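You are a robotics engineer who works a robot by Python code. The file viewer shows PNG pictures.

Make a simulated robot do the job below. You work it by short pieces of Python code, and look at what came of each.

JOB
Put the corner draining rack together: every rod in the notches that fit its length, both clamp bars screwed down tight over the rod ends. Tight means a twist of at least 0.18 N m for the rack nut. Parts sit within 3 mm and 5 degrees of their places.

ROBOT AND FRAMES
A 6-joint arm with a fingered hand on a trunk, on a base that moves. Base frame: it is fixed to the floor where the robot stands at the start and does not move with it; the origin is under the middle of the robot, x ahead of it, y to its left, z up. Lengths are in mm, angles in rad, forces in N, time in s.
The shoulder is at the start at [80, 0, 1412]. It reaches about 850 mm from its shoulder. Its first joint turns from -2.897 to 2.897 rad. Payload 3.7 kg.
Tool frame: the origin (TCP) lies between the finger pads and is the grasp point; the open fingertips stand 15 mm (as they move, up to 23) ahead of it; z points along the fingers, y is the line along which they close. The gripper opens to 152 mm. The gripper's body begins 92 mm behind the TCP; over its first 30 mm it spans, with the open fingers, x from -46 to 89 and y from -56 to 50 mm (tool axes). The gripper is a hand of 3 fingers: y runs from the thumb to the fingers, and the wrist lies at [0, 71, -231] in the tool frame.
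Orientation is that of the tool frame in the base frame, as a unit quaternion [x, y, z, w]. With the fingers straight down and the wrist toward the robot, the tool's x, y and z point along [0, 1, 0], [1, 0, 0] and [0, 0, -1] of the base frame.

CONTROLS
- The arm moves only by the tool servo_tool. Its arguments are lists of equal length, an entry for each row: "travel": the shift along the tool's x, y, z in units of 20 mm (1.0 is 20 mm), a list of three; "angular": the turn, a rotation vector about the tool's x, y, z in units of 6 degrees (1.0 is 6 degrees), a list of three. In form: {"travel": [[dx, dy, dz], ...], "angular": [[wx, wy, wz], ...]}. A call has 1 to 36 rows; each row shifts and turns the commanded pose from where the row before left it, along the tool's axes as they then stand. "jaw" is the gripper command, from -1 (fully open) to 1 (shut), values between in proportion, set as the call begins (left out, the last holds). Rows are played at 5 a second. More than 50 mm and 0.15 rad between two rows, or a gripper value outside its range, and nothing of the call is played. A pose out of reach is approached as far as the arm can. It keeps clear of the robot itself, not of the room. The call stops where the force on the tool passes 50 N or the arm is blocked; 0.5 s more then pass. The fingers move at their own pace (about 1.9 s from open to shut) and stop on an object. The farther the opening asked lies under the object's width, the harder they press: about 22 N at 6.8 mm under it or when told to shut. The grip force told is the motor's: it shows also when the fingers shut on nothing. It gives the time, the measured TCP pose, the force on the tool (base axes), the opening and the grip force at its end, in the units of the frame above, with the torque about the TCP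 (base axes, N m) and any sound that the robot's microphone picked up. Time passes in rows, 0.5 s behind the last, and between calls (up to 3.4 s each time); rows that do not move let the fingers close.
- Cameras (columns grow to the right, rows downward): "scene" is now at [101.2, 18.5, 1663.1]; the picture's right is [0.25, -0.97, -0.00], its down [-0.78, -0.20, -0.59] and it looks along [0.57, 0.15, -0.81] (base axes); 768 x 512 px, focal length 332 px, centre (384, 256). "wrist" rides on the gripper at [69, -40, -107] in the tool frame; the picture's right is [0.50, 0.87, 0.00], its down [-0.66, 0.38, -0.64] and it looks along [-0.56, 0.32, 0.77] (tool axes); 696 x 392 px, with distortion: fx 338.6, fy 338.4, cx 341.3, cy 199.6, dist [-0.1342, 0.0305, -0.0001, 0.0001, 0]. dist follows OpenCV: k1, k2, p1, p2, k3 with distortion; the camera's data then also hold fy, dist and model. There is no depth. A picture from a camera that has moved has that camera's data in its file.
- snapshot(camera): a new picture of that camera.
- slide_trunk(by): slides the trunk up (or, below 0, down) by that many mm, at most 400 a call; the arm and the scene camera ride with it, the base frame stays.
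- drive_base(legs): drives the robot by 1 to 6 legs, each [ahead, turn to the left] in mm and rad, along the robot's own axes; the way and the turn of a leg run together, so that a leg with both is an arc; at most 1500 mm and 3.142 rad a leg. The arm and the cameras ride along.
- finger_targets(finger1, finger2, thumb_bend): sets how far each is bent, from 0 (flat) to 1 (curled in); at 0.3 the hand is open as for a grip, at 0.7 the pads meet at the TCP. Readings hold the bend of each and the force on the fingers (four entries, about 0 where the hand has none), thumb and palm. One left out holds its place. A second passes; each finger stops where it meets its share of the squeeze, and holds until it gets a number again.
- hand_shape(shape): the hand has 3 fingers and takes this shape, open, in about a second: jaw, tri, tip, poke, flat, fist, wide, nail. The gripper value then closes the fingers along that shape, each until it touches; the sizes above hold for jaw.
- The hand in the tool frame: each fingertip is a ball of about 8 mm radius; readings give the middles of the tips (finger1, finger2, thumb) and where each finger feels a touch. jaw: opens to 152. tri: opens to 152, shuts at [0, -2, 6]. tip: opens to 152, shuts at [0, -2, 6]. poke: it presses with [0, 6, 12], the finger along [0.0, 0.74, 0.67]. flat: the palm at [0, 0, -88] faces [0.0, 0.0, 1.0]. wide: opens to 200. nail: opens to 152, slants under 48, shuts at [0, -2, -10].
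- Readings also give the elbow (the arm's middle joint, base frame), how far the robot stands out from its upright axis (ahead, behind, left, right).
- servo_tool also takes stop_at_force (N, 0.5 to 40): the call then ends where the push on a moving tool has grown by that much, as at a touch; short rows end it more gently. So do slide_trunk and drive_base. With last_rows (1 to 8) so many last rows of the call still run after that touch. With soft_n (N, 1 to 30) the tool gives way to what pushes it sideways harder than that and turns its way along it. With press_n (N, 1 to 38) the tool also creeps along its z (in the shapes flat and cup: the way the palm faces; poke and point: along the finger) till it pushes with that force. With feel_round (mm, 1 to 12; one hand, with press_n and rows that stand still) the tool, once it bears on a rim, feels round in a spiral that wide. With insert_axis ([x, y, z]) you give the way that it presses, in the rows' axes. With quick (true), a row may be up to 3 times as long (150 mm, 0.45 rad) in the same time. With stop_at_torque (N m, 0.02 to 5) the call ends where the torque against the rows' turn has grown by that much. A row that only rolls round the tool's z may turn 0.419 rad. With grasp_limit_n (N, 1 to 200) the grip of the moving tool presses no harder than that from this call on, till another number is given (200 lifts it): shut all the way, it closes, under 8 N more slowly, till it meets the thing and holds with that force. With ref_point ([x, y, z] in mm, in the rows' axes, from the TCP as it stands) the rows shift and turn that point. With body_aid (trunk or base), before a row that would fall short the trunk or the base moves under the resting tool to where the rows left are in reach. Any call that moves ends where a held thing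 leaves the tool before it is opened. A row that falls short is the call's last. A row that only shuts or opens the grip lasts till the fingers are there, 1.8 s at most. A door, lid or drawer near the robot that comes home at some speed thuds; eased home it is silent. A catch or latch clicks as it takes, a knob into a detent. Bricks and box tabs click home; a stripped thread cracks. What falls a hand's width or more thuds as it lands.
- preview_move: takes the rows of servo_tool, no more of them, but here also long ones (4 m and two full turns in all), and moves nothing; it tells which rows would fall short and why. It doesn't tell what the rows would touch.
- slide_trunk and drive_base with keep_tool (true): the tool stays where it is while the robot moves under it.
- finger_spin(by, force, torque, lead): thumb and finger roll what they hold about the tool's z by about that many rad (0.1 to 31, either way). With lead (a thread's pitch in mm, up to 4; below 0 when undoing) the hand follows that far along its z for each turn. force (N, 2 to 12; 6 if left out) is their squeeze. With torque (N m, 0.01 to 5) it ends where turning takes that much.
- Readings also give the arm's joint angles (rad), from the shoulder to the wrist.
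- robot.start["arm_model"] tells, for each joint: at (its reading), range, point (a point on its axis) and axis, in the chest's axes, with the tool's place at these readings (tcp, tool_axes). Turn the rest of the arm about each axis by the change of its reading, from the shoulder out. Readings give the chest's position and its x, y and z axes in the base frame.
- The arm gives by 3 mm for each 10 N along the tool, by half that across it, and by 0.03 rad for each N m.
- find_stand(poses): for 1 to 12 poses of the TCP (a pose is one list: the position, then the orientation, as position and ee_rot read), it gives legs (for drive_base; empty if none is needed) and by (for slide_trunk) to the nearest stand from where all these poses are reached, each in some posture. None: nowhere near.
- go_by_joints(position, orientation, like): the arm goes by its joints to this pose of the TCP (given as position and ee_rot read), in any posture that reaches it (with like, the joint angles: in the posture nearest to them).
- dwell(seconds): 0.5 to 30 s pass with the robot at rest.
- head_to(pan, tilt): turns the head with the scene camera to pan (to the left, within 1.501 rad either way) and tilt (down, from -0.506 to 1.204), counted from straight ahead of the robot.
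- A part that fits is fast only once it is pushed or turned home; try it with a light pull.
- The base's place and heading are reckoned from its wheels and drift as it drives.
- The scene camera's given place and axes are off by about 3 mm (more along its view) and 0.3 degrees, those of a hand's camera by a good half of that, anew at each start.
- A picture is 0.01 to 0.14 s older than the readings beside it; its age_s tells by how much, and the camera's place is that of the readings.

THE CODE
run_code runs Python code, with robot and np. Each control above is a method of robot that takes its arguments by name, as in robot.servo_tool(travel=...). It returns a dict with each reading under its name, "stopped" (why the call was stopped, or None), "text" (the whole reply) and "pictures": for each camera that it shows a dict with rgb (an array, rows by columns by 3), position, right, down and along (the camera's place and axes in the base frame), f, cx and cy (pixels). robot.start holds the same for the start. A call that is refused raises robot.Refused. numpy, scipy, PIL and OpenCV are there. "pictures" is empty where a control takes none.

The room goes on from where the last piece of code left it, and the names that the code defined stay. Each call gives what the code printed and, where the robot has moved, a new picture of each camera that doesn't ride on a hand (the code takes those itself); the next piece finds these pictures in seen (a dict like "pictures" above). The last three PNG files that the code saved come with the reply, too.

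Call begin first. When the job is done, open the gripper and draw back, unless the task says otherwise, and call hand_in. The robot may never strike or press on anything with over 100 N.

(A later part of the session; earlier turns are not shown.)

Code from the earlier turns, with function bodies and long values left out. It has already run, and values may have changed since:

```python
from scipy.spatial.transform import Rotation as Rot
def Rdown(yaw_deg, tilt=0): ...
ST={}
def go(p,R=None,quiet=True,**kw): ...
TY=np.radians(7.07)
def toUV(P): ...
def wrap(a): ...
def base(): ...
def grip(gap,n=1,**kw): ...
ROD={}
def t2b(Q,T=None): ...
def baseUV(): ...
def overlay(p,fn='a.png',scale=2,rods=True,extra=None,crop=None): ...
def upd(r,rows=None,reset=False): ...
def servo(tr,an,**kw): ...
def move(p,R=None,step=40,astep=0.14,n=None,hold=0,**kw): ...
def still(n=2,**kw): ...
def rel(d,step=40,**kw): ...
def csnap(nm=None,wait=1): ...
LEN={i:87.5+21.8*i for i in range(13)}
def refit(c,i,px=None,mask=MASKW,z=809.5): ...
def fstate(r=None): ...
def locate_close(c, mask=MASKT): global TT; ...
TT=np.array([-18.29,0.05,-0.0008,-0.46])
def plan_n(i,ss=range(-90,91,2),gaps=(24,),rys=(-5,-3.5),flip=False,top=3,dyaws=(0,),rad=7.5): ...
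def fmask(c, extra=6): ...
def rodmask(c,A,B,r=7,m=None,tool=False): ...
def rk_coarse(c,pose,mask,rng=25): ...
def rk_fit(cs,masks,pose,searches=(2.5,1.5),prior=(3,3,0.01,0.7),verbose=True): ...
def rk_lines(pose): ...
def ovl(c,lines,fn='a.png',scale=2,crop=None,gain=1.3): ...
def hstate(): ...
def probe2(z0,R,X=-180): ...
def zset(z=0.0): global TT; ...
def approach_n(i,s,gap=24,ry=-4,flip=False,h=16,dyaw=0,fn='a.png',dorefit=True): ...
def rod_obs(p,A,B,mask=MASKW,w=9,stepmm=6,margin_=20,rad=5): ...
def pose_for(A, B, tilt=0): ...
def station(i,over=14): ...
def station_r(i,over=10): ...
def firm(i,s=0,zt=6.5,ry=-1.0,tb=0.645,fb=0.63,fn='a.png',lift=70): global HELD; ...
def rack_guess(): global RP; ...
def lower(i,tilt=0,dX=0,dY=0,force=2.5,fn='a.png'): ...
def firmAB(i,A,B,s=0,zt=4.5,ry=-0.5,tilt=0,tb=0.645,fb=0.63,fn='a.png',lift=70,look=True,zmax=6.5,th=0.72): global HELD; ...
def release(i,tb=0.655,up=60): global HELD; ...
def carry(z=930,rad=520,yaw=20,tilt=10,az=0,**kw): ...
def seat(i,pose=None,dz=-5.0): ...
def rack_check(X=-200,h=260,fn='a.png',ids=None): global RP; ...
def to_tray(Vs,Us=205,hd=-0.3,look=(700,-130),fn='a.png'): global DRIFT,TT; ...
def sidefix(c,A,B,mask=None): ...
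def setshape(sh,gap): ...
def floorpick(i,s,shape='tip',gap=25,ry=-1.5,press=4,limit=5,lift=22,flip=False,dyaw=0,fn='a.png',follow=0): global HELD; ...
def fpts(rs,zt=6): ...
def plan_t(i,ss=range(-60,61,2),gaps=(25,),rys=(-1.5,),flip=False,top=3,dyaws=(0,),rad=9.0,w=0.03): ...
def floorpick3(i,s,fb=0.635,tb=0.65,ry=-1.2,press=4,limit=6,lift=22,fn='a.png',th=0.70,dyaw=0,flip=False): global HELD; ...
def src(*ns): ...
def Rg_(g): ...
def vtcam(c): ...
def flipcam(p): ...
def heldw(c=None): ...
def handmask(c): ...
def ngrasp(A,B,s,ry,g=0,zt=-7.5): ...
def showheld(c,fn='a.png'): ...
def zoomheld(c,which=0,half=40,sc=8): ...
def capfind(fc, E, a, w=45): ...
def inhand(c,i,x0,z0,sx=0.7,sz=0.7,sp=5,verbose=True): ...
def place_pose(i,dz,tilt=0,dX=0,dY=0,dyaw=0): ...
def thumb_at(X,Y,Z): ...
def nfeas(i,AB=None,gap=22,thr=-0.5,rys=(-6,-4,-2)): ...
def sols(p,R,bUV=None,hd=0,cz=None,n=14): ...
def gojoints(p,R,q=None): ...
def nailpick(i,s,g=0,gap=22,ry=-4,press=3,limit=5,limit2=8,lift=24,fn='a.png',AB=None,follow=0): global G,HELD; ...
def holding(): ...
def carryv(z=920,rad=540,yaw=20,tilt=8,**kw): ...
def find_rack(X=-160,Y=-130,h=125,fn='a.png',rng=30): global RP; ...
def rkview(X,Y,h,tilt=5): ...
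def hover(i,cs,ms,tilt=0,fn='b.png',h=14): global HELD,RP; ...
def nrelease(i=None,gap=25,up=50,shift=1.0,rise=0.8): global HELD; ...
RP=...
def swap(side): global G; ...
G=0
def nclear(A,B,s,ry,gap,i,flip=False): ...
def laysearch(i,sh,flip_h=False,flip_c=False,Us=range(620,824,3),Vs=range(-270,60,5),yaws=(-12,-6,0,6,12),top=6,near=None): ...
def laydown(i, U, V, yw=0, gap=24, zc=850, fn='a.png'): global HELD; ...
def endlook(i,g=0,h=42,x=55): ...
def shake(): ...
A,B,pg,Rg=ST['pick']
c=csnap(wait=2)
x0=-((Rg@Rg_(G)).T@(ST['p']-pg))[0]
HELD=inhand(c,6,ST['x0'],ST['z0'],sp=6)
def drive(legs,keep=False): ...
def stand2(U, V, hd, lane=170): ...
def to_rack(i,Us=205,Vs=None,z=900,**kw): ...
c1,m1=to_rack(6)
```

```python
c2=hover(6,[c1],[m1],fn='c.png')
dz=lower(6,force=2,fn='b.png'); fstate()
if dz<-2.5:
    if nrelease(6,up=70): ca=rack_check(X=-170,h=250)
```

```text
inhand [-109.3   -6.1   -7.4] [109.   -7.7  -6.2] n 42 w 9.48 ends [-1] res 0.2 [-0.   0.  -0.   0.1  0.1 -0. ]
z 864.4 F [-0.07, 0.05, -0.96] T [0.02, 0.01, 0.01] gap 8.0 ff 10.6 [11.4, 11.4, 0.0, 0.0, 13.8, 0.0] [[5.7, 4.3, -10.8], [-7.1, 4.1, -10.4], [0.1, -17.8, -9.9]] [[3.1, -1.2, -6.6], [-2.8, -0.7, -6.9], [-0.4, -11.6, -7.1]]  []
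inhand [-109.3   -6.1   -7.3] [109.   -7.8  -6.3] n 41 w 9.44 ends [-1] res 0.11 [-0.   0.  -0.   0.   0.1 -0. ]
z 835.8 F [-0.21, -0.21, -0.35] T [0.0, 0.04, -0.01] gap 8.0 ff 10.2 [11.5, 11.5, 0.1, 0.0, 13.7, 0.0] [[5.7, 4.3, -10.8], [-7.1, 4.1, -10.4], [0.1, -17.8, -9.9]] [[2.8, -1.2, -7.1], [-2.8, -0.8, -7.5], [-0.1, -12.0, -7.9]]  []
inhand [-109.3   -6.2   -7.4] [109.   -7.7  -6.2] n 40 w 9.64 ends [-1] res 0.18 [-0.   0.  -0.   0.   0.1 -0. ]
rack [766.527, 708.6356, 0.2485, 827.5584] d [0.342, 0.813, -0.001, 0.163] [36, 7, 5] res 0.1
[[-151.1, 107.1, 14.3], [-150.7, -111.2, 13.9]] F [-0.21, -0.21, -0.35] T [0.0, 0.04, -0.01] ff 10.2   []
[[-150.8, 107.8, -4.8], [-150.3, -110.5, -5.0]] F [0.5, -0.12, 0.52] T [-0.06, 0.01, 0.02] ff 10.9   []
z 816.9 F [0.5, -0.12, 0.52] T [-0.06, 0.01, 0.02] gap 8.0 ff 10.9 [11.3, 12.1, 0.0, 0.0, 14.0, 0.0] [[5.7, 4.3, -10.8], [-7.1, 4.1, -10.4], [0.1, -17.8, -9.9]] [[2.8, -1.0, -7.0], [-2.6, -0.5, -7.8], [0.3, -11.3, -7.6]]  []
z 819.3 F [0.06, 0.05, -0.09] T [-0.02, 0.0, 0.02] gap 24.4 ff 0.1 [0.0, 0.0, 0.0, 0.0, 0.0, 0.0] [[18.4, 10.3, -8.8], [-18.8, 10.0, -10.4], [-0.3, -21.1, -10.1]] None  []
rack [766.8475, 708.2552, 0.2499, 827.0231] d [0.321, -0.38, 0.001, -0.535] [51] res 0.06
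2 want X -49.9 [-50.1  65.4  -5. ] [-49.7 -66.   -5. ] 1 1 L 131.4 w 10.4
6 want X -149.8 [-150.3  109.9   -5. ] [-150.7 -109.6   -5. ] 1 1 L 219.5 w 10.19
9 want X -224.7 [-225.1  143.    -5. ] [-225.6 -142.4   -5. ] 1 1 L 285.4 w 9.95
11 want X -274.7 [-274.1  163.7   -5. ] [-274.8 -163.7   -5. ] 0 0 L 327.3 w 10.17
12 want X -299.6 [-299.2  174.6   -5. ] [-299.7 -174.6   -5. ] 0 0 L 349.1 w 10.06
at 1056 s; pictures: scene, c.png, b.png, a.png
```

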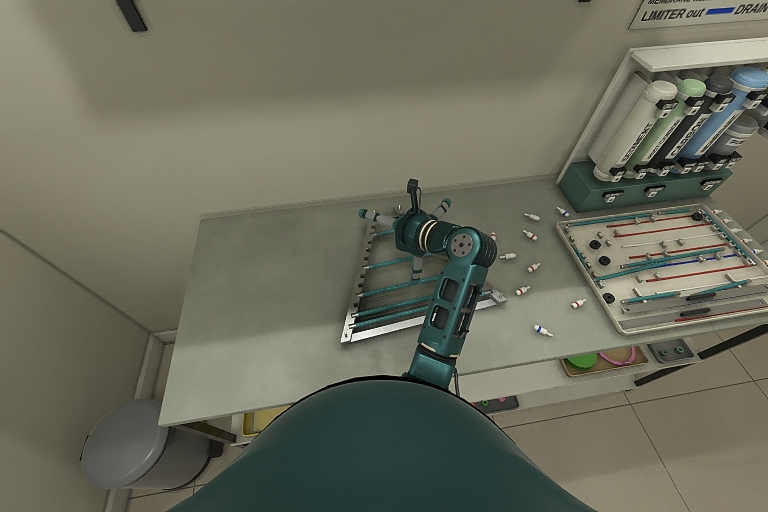

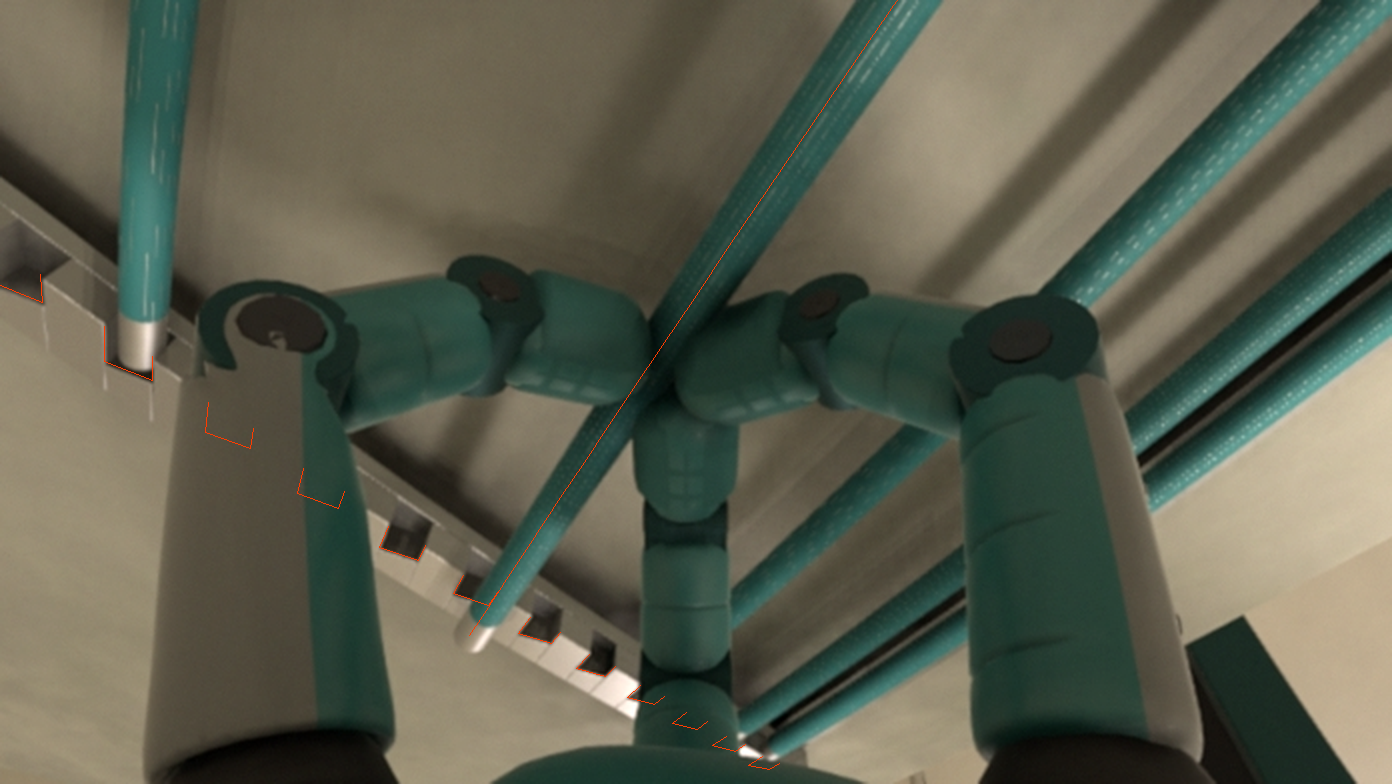

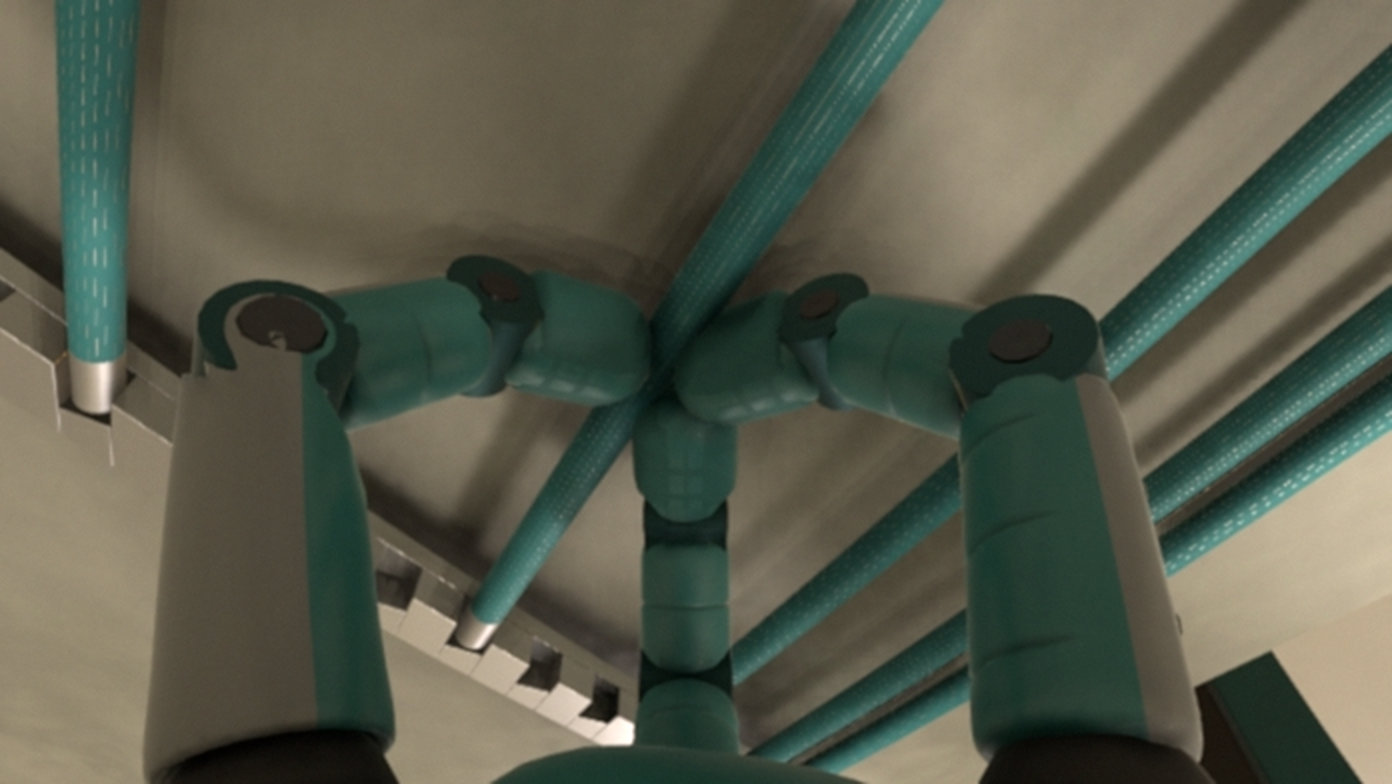

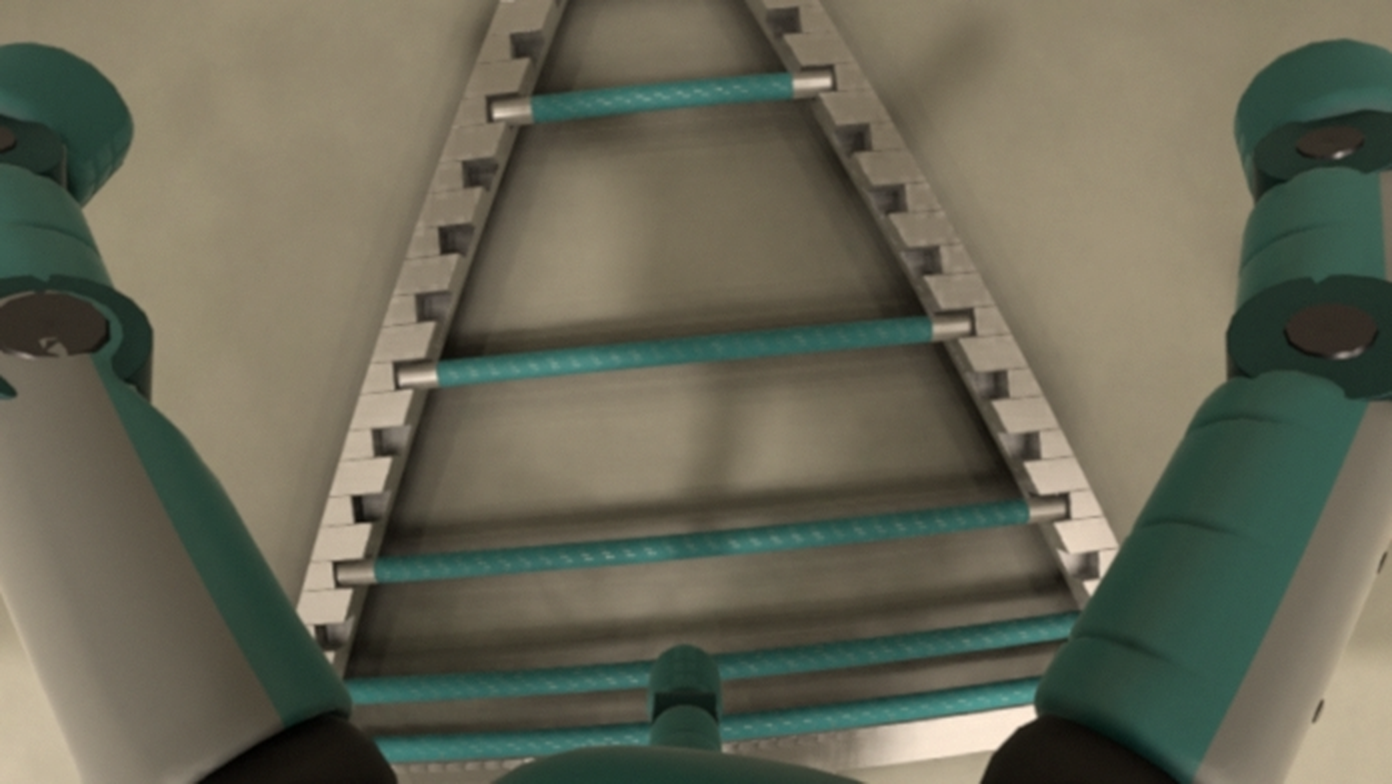

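```python
c=to_tray(90,look=(690,-110))
for i in (7,10,3,4): refit(c,i)
for i in (10,7,3,4): nfeas(i,thr=-1.5)
```

```text
stand [207.  84.] -0.272
tray 18 / 25 [-1.061551e+02  2.667500e+00  3.050000e-02 -2.624000e-01] res px 0.12
tray 22 / 22 [-1.060358e+02  2.701300e+00  2.970000e-02 -2.856000e-01] res px 0.13
base [197.  93.]
rod 7 [677.8 117.  809.5] [ 699.4 -122.1  809.5] moved [ 0.3 -0.1  0. ] [ 0.  -0.1  0. ] L 240.2 31 0 1 9.5
rod 10 [705.1  12.3 809.5] [ 713.8 -293.9  809.5] moved [ 0.2 -0.2 -0. ] [ 0.1 -0.3 -0. ] L 306.4 41 1 1 9.3
rod 3 [610.4  70.6 809.5] [610.2 -82.3 809.5] moved [ 0.4 -0.  -0. ] [-0. -0. -0.] L 152.9 38 0 1 9.5
rod 4 [ 597.  -109.6  809.5] [ 612.4 -283.9  809.5] moved [0.5 0.1 0. ] [-0.2 -0.2 -0. ] L 175.0 46 1 1 9.6
10 norm [(12, 0.3, -6), (16, 1.7, -6), (20, -1.3, -6)]
10 flip [(136, 0.4, -2), (132, 2.6, -2), (128, -0.1, -2), (108, -1.2, -4), (104, 2.8, -4), (100, 4.0, -2), (96, 2.9, -2), (92, 3.0, -2), (88, 3.1, -2), (84, 4.2, -2), (80, 3.3, -2), (76, -0.7, -2), (56, -0.6, -6), (52, 3.4, -6), (48, 5.2, -2), (44, 4.3, -2), (40, 4.3, -2), (36, 1.9, -4), (32, 0.4, -6)]
7 norm []
7 flip [(-52, 0.0, -6)]
3 norm []
3 flip []
4 norm []
4 flip []
at 1075 s; pictures: scene, a.png
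```

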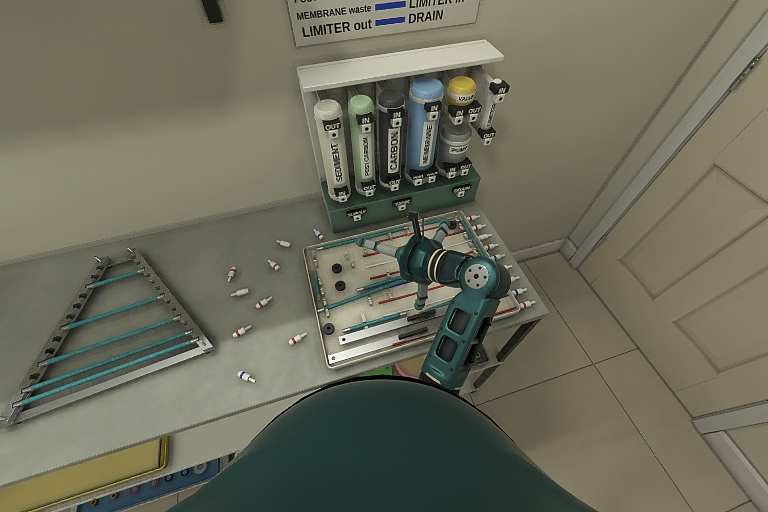

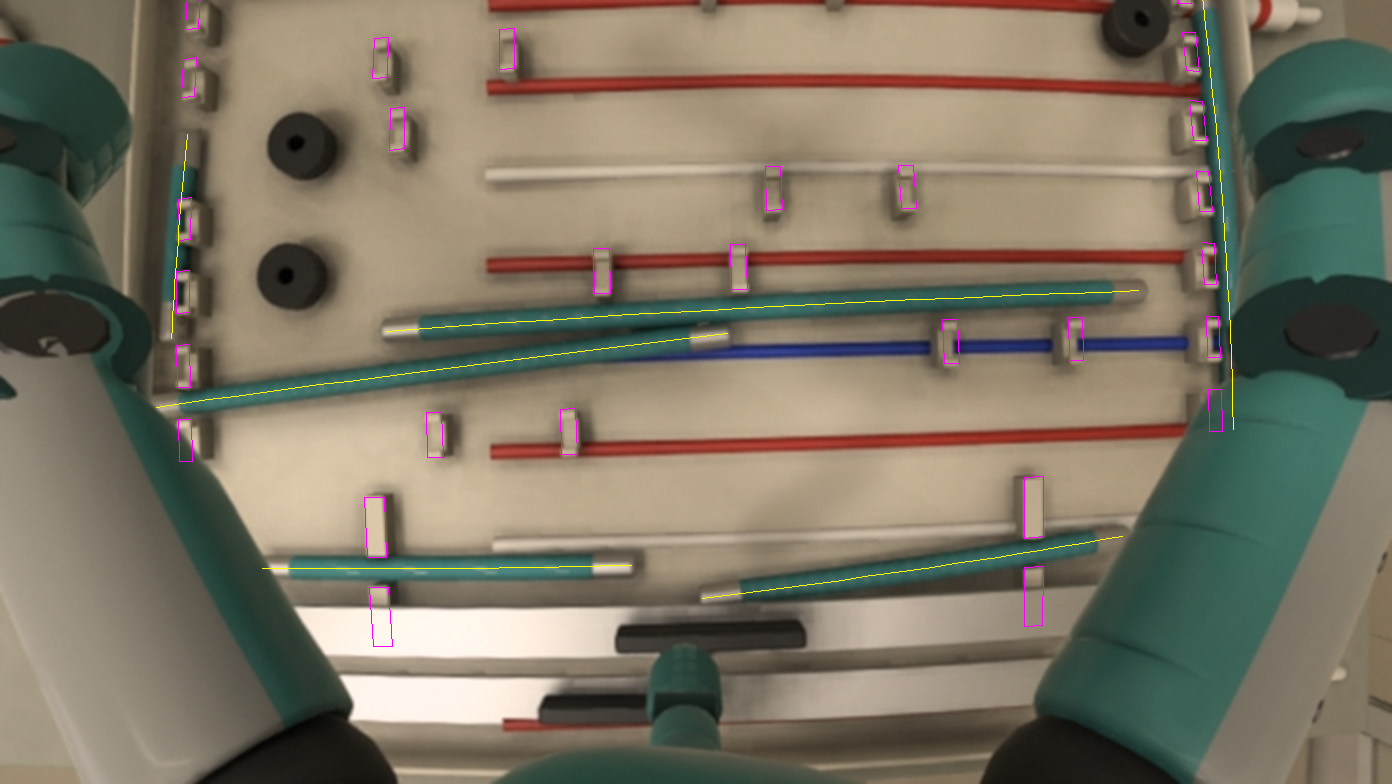

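```python
def nailpick(i,s,g=0,gap=22,ry=-4,press=5,limit=5,limit2=12,lift=40,fn='a.png',AB=None,follow=0,fix=True):
    global HELD,G
    setshape('nail',gap); G=g; sg=-1 if abs(g)%120==0 else 1
    A,B=[t2b(P) for P in ROD[i]] if AB is None else AB
    pg,Rg=ngrasp(A,B,s,ry,g)
    if np.linalg.norm((ST['p']-pg)[:2])>12 or np.linalg.norm(Rot.from_matrix(ST['R'].T@Rg).as_rotvec())>0.15:
        zc=max(860,min(ST['p'][2],890))
        if ST['p'][2]<zc: rel([0,0,zc-ST['p'][2]])
        go([pg[0],pg[1],zc],Rg)
    go(pg+[0,0,24],Rg); c=csnap(wait=2)
    if fix: A,B=sidefix(c,A,B)
    pg,Rg=ngrasp(A,B,s,ry,g); move(pg+[0,0,18],Rg,hold=1)
    move(pg+[0,0,2],Rg,step=2.5,stop_at_force=3)
    if 'stopped in' in ST['r']['text']:
        print('early touch'); fstate()
        if ST['p'][2]>pg[2]+4: ovl(csnap(),[],fn); return False
    still(7,press_n=press); fstate()
    if ST['p'][2]>pg[2]+4: print('stands high'); ovl(csnap(),[],fn); return False
    still(8,press_n=press,jaw=1,grasp_limit_n=limit); fstate()
    Rv=Rg@Rg_(g)
    if follow: rel(-Rv[:,1]*sg*follow,step=1)
    if limit2: still(6,press_n=4,grasp_limit_n=limit2); fstate()
    r=rel([0,0,lift],step=5,hold=2)
    ok=not r['stopped'] and 'left the' not in r['text']
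    if ok: still(5); ok=holding()
    fstate(); c=csnap(wait=0); ST['pick']=(A,B,pg,Rg)
    if ok:
        x0=-s-(Rv.T@(ST['p']-pg))[0]
        HELD=[np.array([x0+k*LEN[i]/2,6.5*sg,-6.8]) for k in(-1,1)]; HELD=inhand(c,i,x0,-6.8,sp=6); ST['x0']=x0;ST['z0']=-6.8
        showheld(c,fn)
    else: ovl(c,[],fn)
    return ok
setshape('nail',22); G=0
A,B=[t2b(P) for P in ROD[10]]; p,R=ngrasp(A,B,15,-5.5); go(p+[0,0,90],R); go(p+[0,0,45],R); c=csnap(wait=2); locate_close(c,fmask(c)); overlay(c,'b.png')
ok=nailpick(10,15,ry=-5.5); print(ok)
```

```text
close fix 3 [-0.58  0.6   0.    0.27]
side fix [0.42 0.17] 45
z 802.0 F [-0.34, 0.26, 4.03] T [0.01, 0.03, -0.01] gap 22.3 ff 0.1 [2.1, 2.6, 0.0, 0.0, 0.6, 0.1] [[15.9, 9.4, -11.1], [-15.9, 10.0, -9.9], [0.3, -19.0, -10.2]] [[15.9, 10.1, -2.2], [-16.0, 9.8, -1.6], [0.2, -18.2, -1.9]]  []
z 801.8 F [-2.34, -0.29, 5.5] T [0.02, -0.01, 0.0] gap 7.9 ff 5.5 [6.7, 7.5, 0.0, 0.0, 7.2, 0.0] [[8.4, 4.3, -9.8], [-7.4, 4.1, -10.0], [0.5, -17.5, -10.0]] [[5.8, 1.3, -5.5], [-4.9, -0.2, -7.4], [0.4, -11.2, -6.6]]  []
z 801.8 F [-3.11, -0.85, 4.25] T [0.02, -0.08, 0.01] gap 7.0 ff 11.6 [13.5, 14.5, 0.0, 0.0, 15.4, 0.1] [[6.5, 3.4, -10.2], [-7.4, 4.1, -10.0], [0.5, -17.5, -10.0]] [[4.1, 0.0, -8.2], [-4.1, -0.6, -7.4], [-0.5, -12.1, -7.8]]  []
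z 841.3 F [0.23, -0.15, -0.58] T [-0.01, -0.02, -0.02] gap 6.0 ff 11.6 [13.8, 13.3, 0.0, 0.1, 14.6, 0.0] [[5.4, 3.5, -9.9], [-5.8, 3.9, -9.6], [0.5, -17.5, -10.0]] [[3.2, -1.5, -5.7], [-2.6, -0.4, -5.9], [-0.3, -12.0, -8.0]]  []
inhand [-167.4   -4.8    0.6] [137.8  -8.2 -12.9] n 24 w 9.46 ends [-1] res 0.4 [ 0.   0.   0.4  0.1  0.2 -0. ]
True
at 1096 s; pictures: scene, b.png, a.png
```

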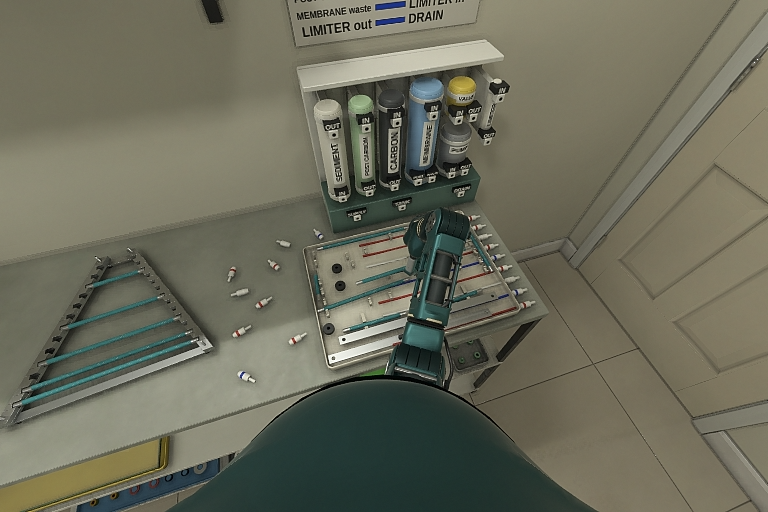

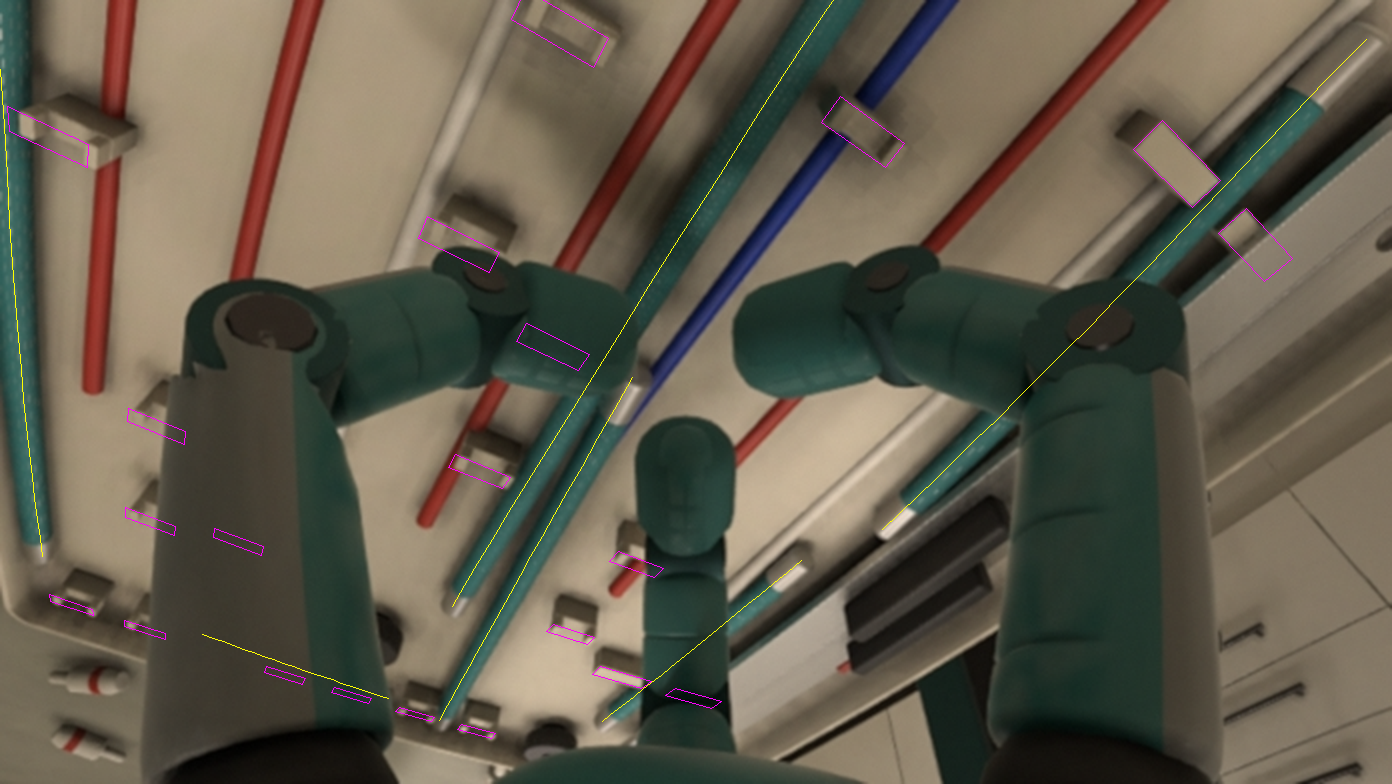

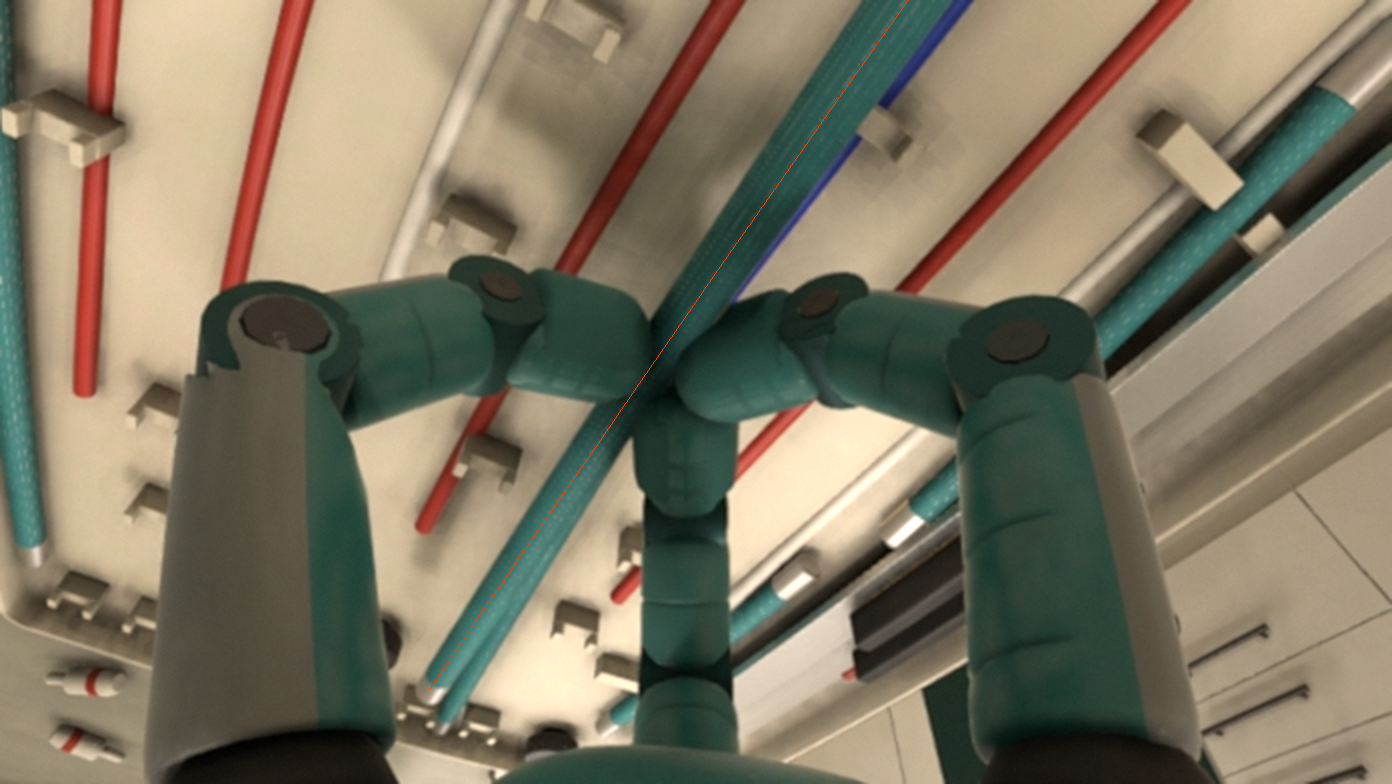

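```python
ROD.pop(10); c1,m1=to_rack(10,X=-180); fstate()
c1b,m1b=rkview(-250,-170,95); RP,ca=rk_fit([c1,c1b],[m1,m1b],RP)
c2=hover(10,[c1,c1b],[m1,m1b],fn='b.png')
```

```text
stand [201. 689.] -0.225 hand [622. 570. 898.]
z 898.2 F [-1.1, -0.4, 0.2] T [0.01, 0.03, -0.03] gap 6.0 ff 11.7 [14.1, 14.2, 0.0, 0.0, 15.2, 0.1] [[5.4, 3.5, -9.9], [-5.8, 3.9, -9.6], [0.5, -17.5, -10.0]] [[2.9, -0.5, -7.6], [-3.1, -0.7, -6.3], [-0.2, -11.5, -8.8]]  []
rack [745.1349, 702.9459, 0.2395, 826.4258] d [0.476, 0.562, -0.002, -0.744] [38] res 0.1
score 8.2
z 954.5 F [0.05, -0.22, -0.76] T [-0.01, -0.02, 0.02] gap 6.0 ff 12.3 [13.8, 14.1, 0.0, 0.1, 15.1, 0.0] [[5.4, 3.5, -9.9], [-5.8, 3.9, -9.6], [0.5, -17.5, -10.0]] [[3.2, 0.0, -7.6], [-2.8, -1.1, -5.6], [-0.2, -12.3, -7.8]]  []
rack [745.4663, 703.104, 0.2394, 826.6541] d [0.331, 0.158, -0.0, 0.228] [38, 34] res 0.09
inhand [-167.3   -5.6    3.5] [137.7  -8.1 -15.3] n 42 w 9.44 ends [-1] res 0.39 [-0.   0.   0.4  0.2  0.2 -0. ]
z 863.5 F [-0.16, 0.02, -0.44] T [0.01, 0.01, 0.02] gap 6.0 ff 12.1 [13.8, 14.0, 0.0, 0.1, 15.1, 0.1] [[5.4, 3.5, -9.9], [-5.8, 3.9, -9.6], [0.5, -17.5, -10.0]] [[3.1, -0.7, -6.0], [-3.2, -0.4, -5.9], [-0.1, -12.8, -7.8]]  []
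inhand [-167.2   -6.     3.9] [137.6  -8.4 -15.6] n 21 w 8.64 ends [-1] res 0.09 [-0.   0.   0.4  0.2  0.2 -0. ]
z 833.8 F [-0.06, -0.06, -0.48] T [-0.02, -0.04, 0.0] gap 6.1 ff 12.0 [13.9, 14.2, 0.0, 0.0, 15.1, 0.0] [[5.4, 3.5, -9.9], [-5.8, 3.9, -9.6], [0.5, -17.5, -10.0]] [[2.2, -0.8, -5.9], [-2.5, -1.8, -6.5], [-0.4, -12.2, -7.5]]  []
inhand [-167.2   -6.1    4. ] [137.6  -7.9 -15.7] n 61 w 9.63 ends [-1] res 0.26 [ 0.   0.   0.4 -0.   0.1 -0. ]
rack [745.2023, 703.2605, 0.2396, 826.8078] d [-0.264, 0.157, 0.0, 0.154] [38, 34, 7, 4] res 0.09
[[-249.0, 152.3, 13.2], [-250.1, -153.2, 14.3]] F [-0.06, -0.06, -0.48] T [-0.02, -0.04, 0.0] ff 12.0   []
at 1144 s; pictures: scene, a.png, b.png
```

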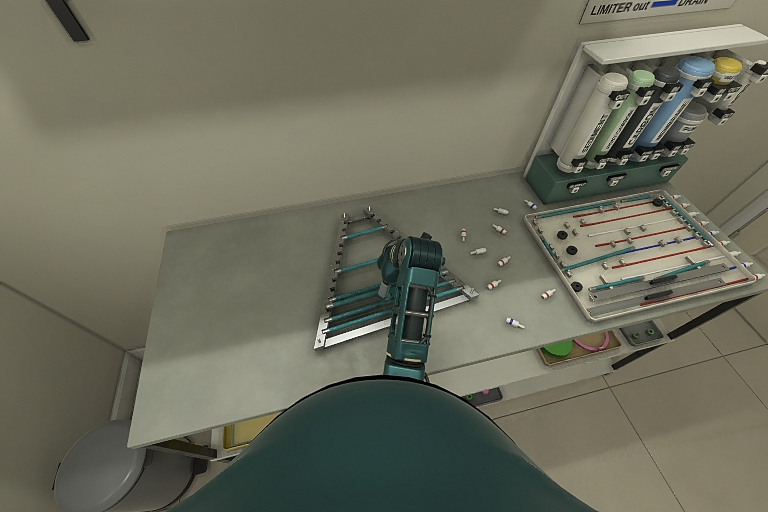

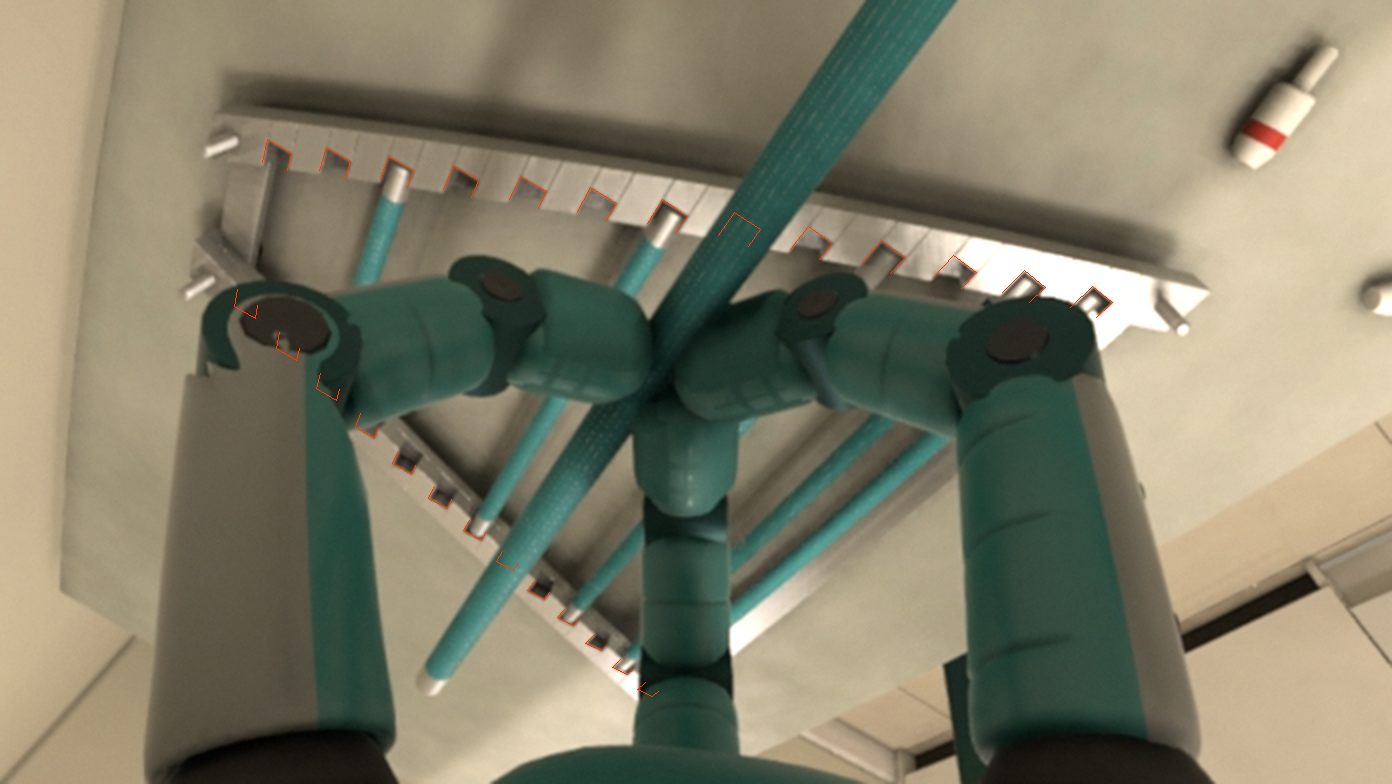

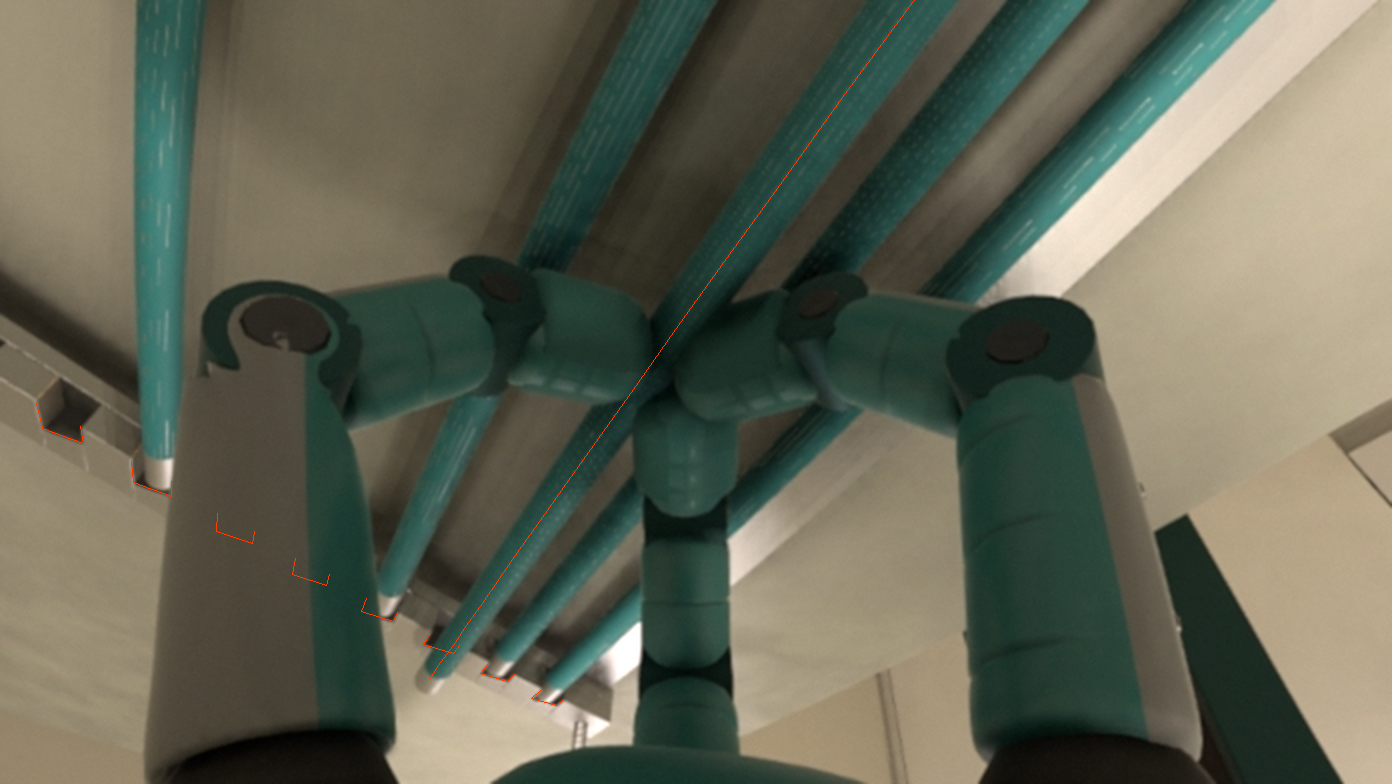

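```python
dz=lower(10,force=1.8,dX=1.0,fn='a.png'); fstate()
```

```text
[[-248.6, 154.3, 1.6], [-247.6, -151.2, 2.7]] F [0.06, 0.52, 0.47] T [-0.05, -0.02, -0.02] ff 5.6   []
z 822.7 F [0.06, 0.52, 0.47] T [-0.05, -0.02, -0.02] gap 6.3 ff 5.6 [1.0, 0.0, 0.1, 0.0, 8.3, 0.0] [[5.4, 3.5, -9.9], [-6.8, 4.4, -8.6], [0.5, -17.5, -10.0]] [[24.9, 15.2, -6.4], None, [0.3, -11.8, -7.0]]  []
at 1148 s; pictures: scene, a.png
```

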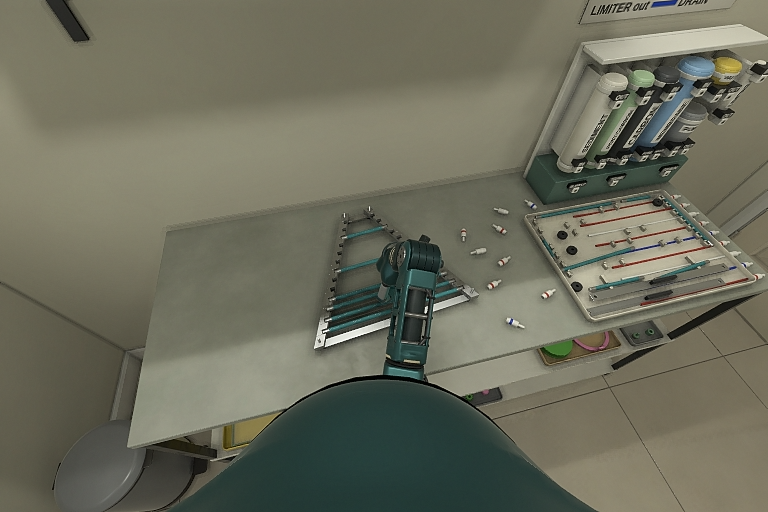

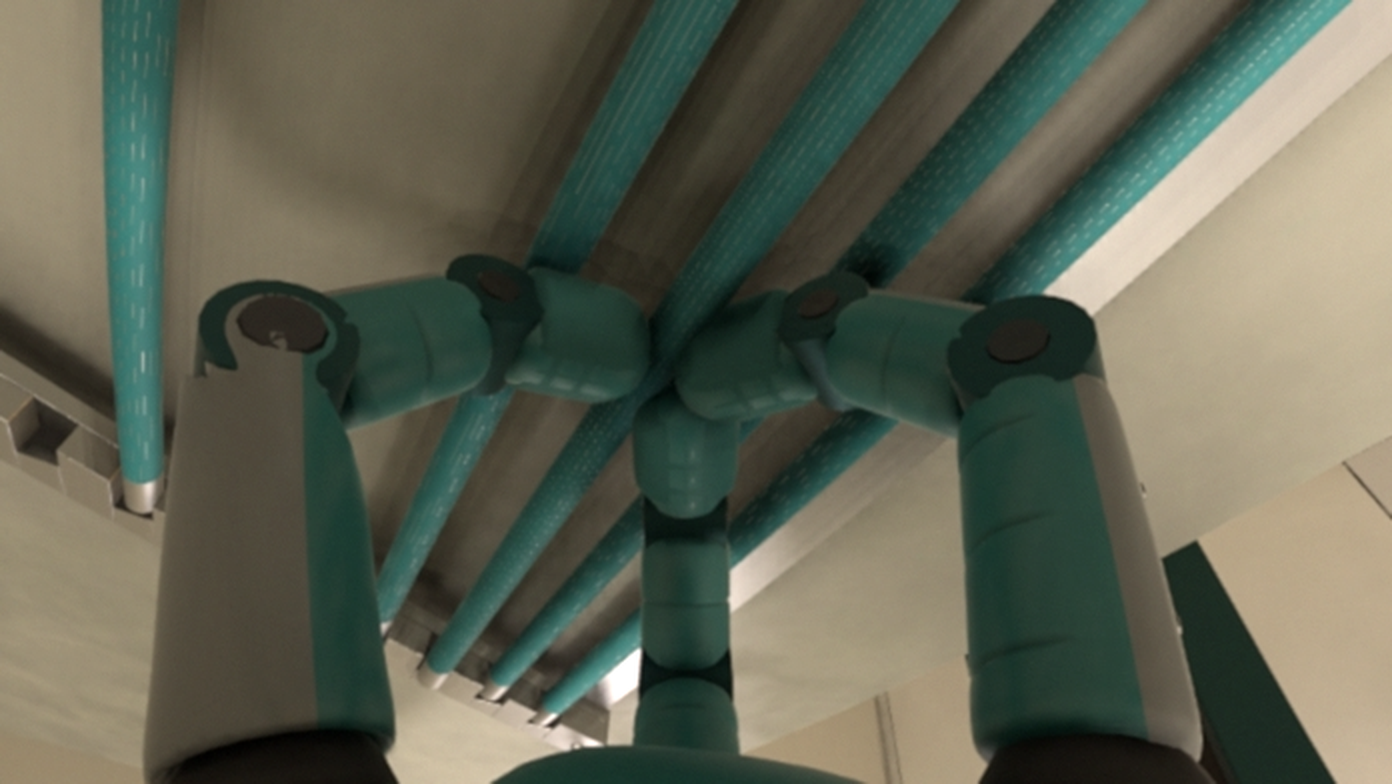

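```python
ok=nrelease(10,gap=21,up=70,rise=1.5,shift=0.5)
if ok: ca=rack_check(X=-215,h=270)
else: ovl(csnap(),[],'a.png')
```

```text
z 827.6 F [-0.1, 0.08, -0.2] T [-0.01, 0.02, -0.02] gap 21.3 ff 0.0 [0.2, 0.0, 0.0, 0.1, 0.0, 0.0] [[16.1, 8.7, -9.1], [-17.6, 10.3, -9.5], [-0.1, -18.9, -9.8]] None  []
rack [745.6196, 702.6515, 0.2389, 826.0993] d [0.417, -0.609, -0.001, -0.709] [37] res 0.05
2 want X -49.9 [-49.6  65.1  -5. ] [-51.7 -65.5  -5. ] 1 0 L 130.6 w 10.41
6 want X -149.8 [-150.3  109.5   -5. ] [-150.6 -109.7   -5. ] 1 1 L 219.2 w 10.12
9 want X -224.7 [-224.9  142.8   -5. ] [-225.6 -142.2   -5. ] 1 1 L 285.1 w 10.71
10 want X -249.7 [-249.5  153.    -5. ] [-249.7 -154.4   -5. ] 1 1 L 307.4 w 10.84
11 want X -274.7 [-273.9  164.5   -5. ] [-274.5 -164.7   -5. ] 1 1 L 329.2 w 10.4
12 want X -299.6 [-299.4  174.5   -5. ] [-299.5 -175.    -5. ] 0 1 L 349.5 w 10.51
at 1157 s; pictures: scene, a.png
```

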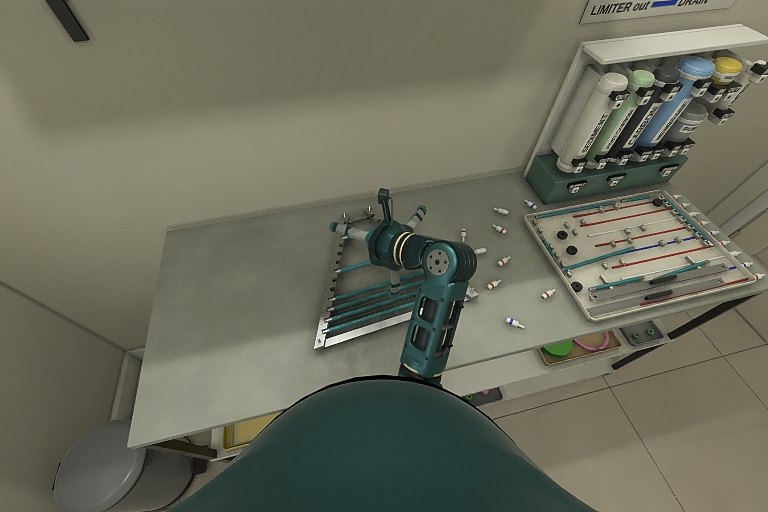

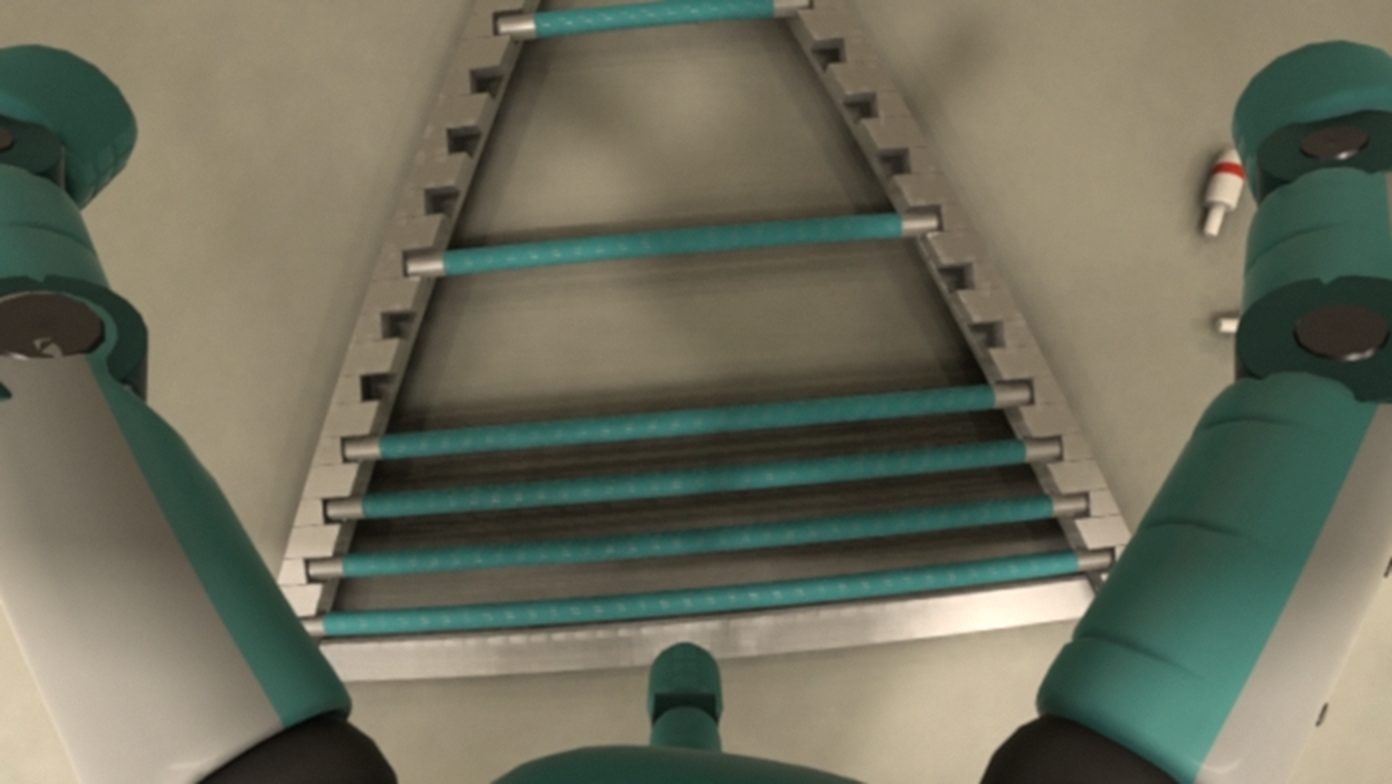

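```python
c=to_tray(110,look=(690,-70))
for i in (7,3,4): refit(c,i)
for i in (7,): nfeas(i,thr=-1.5)
```

```text
stand [209. 116.] -0.281
tray 19 / 23 [-1.36623e+02 -7.01920e+00  1.42000e-02 -1.17390e+00] res px 0.21
tray 19 / 19 [-1.365708e+02 -7.019000e+00  1.440000e-02 -1.124000e+00] res px 0.17
base [206. 127.]
rod 7 [677.8 117.  809.5] [ 698.3 -122.2  809.5] moved [0. 0. 0.] [-1.1 -0.1  0. ] L 240.1 34 1 1 9.4
rod 3 [610.5  70.2 809.5] [610.4 -82.5 809.5] moved [ 0.  -0.3  0. ] [ 0.2 -0.1  0. ] L 152.7 38 1 1 9.5
rod 4 [ 597.2 -109.6  809.5] [ 612.9 -283.6  809.5] moved [ 0.3  0.1 -0. ] [ 0.5  0.3 -0. ] L 175.0 32 1 0 9.5
7 norm [(-4, -0.8, -2), (0, 1.3, -2), (4, 3.0, -2), (8, 0.4, -2), (52, -0.6, -6), (56, 2.8, -6), (60, 4.2, -4), (64, 0.3, -4), (104, -0.3, -6)]
7 flip [(80, -1.0, -6), (76, 2.4, -6), (72, 4.6, -2), (68, 0.9, -4), (28, -0.7, -6), (24, 2.7, -6), (20, 4.0, -2), (16, 0.1, -2), (-8, 0.7, -2), (-12, 0.7, -2), (-16, 1.2, -2), (-20, 1.9, -2), (-24, 1.6, -2), (-28, 2.9, -4), (-32, 3.7, -6), (-36, 5.8, -6), (-40, 8.0, -4), (-44, 5.4, -4), (-48, 2.5, -6), (-52, 0.6, -6)]
at 1176 s; pictures: scene, a.png
```

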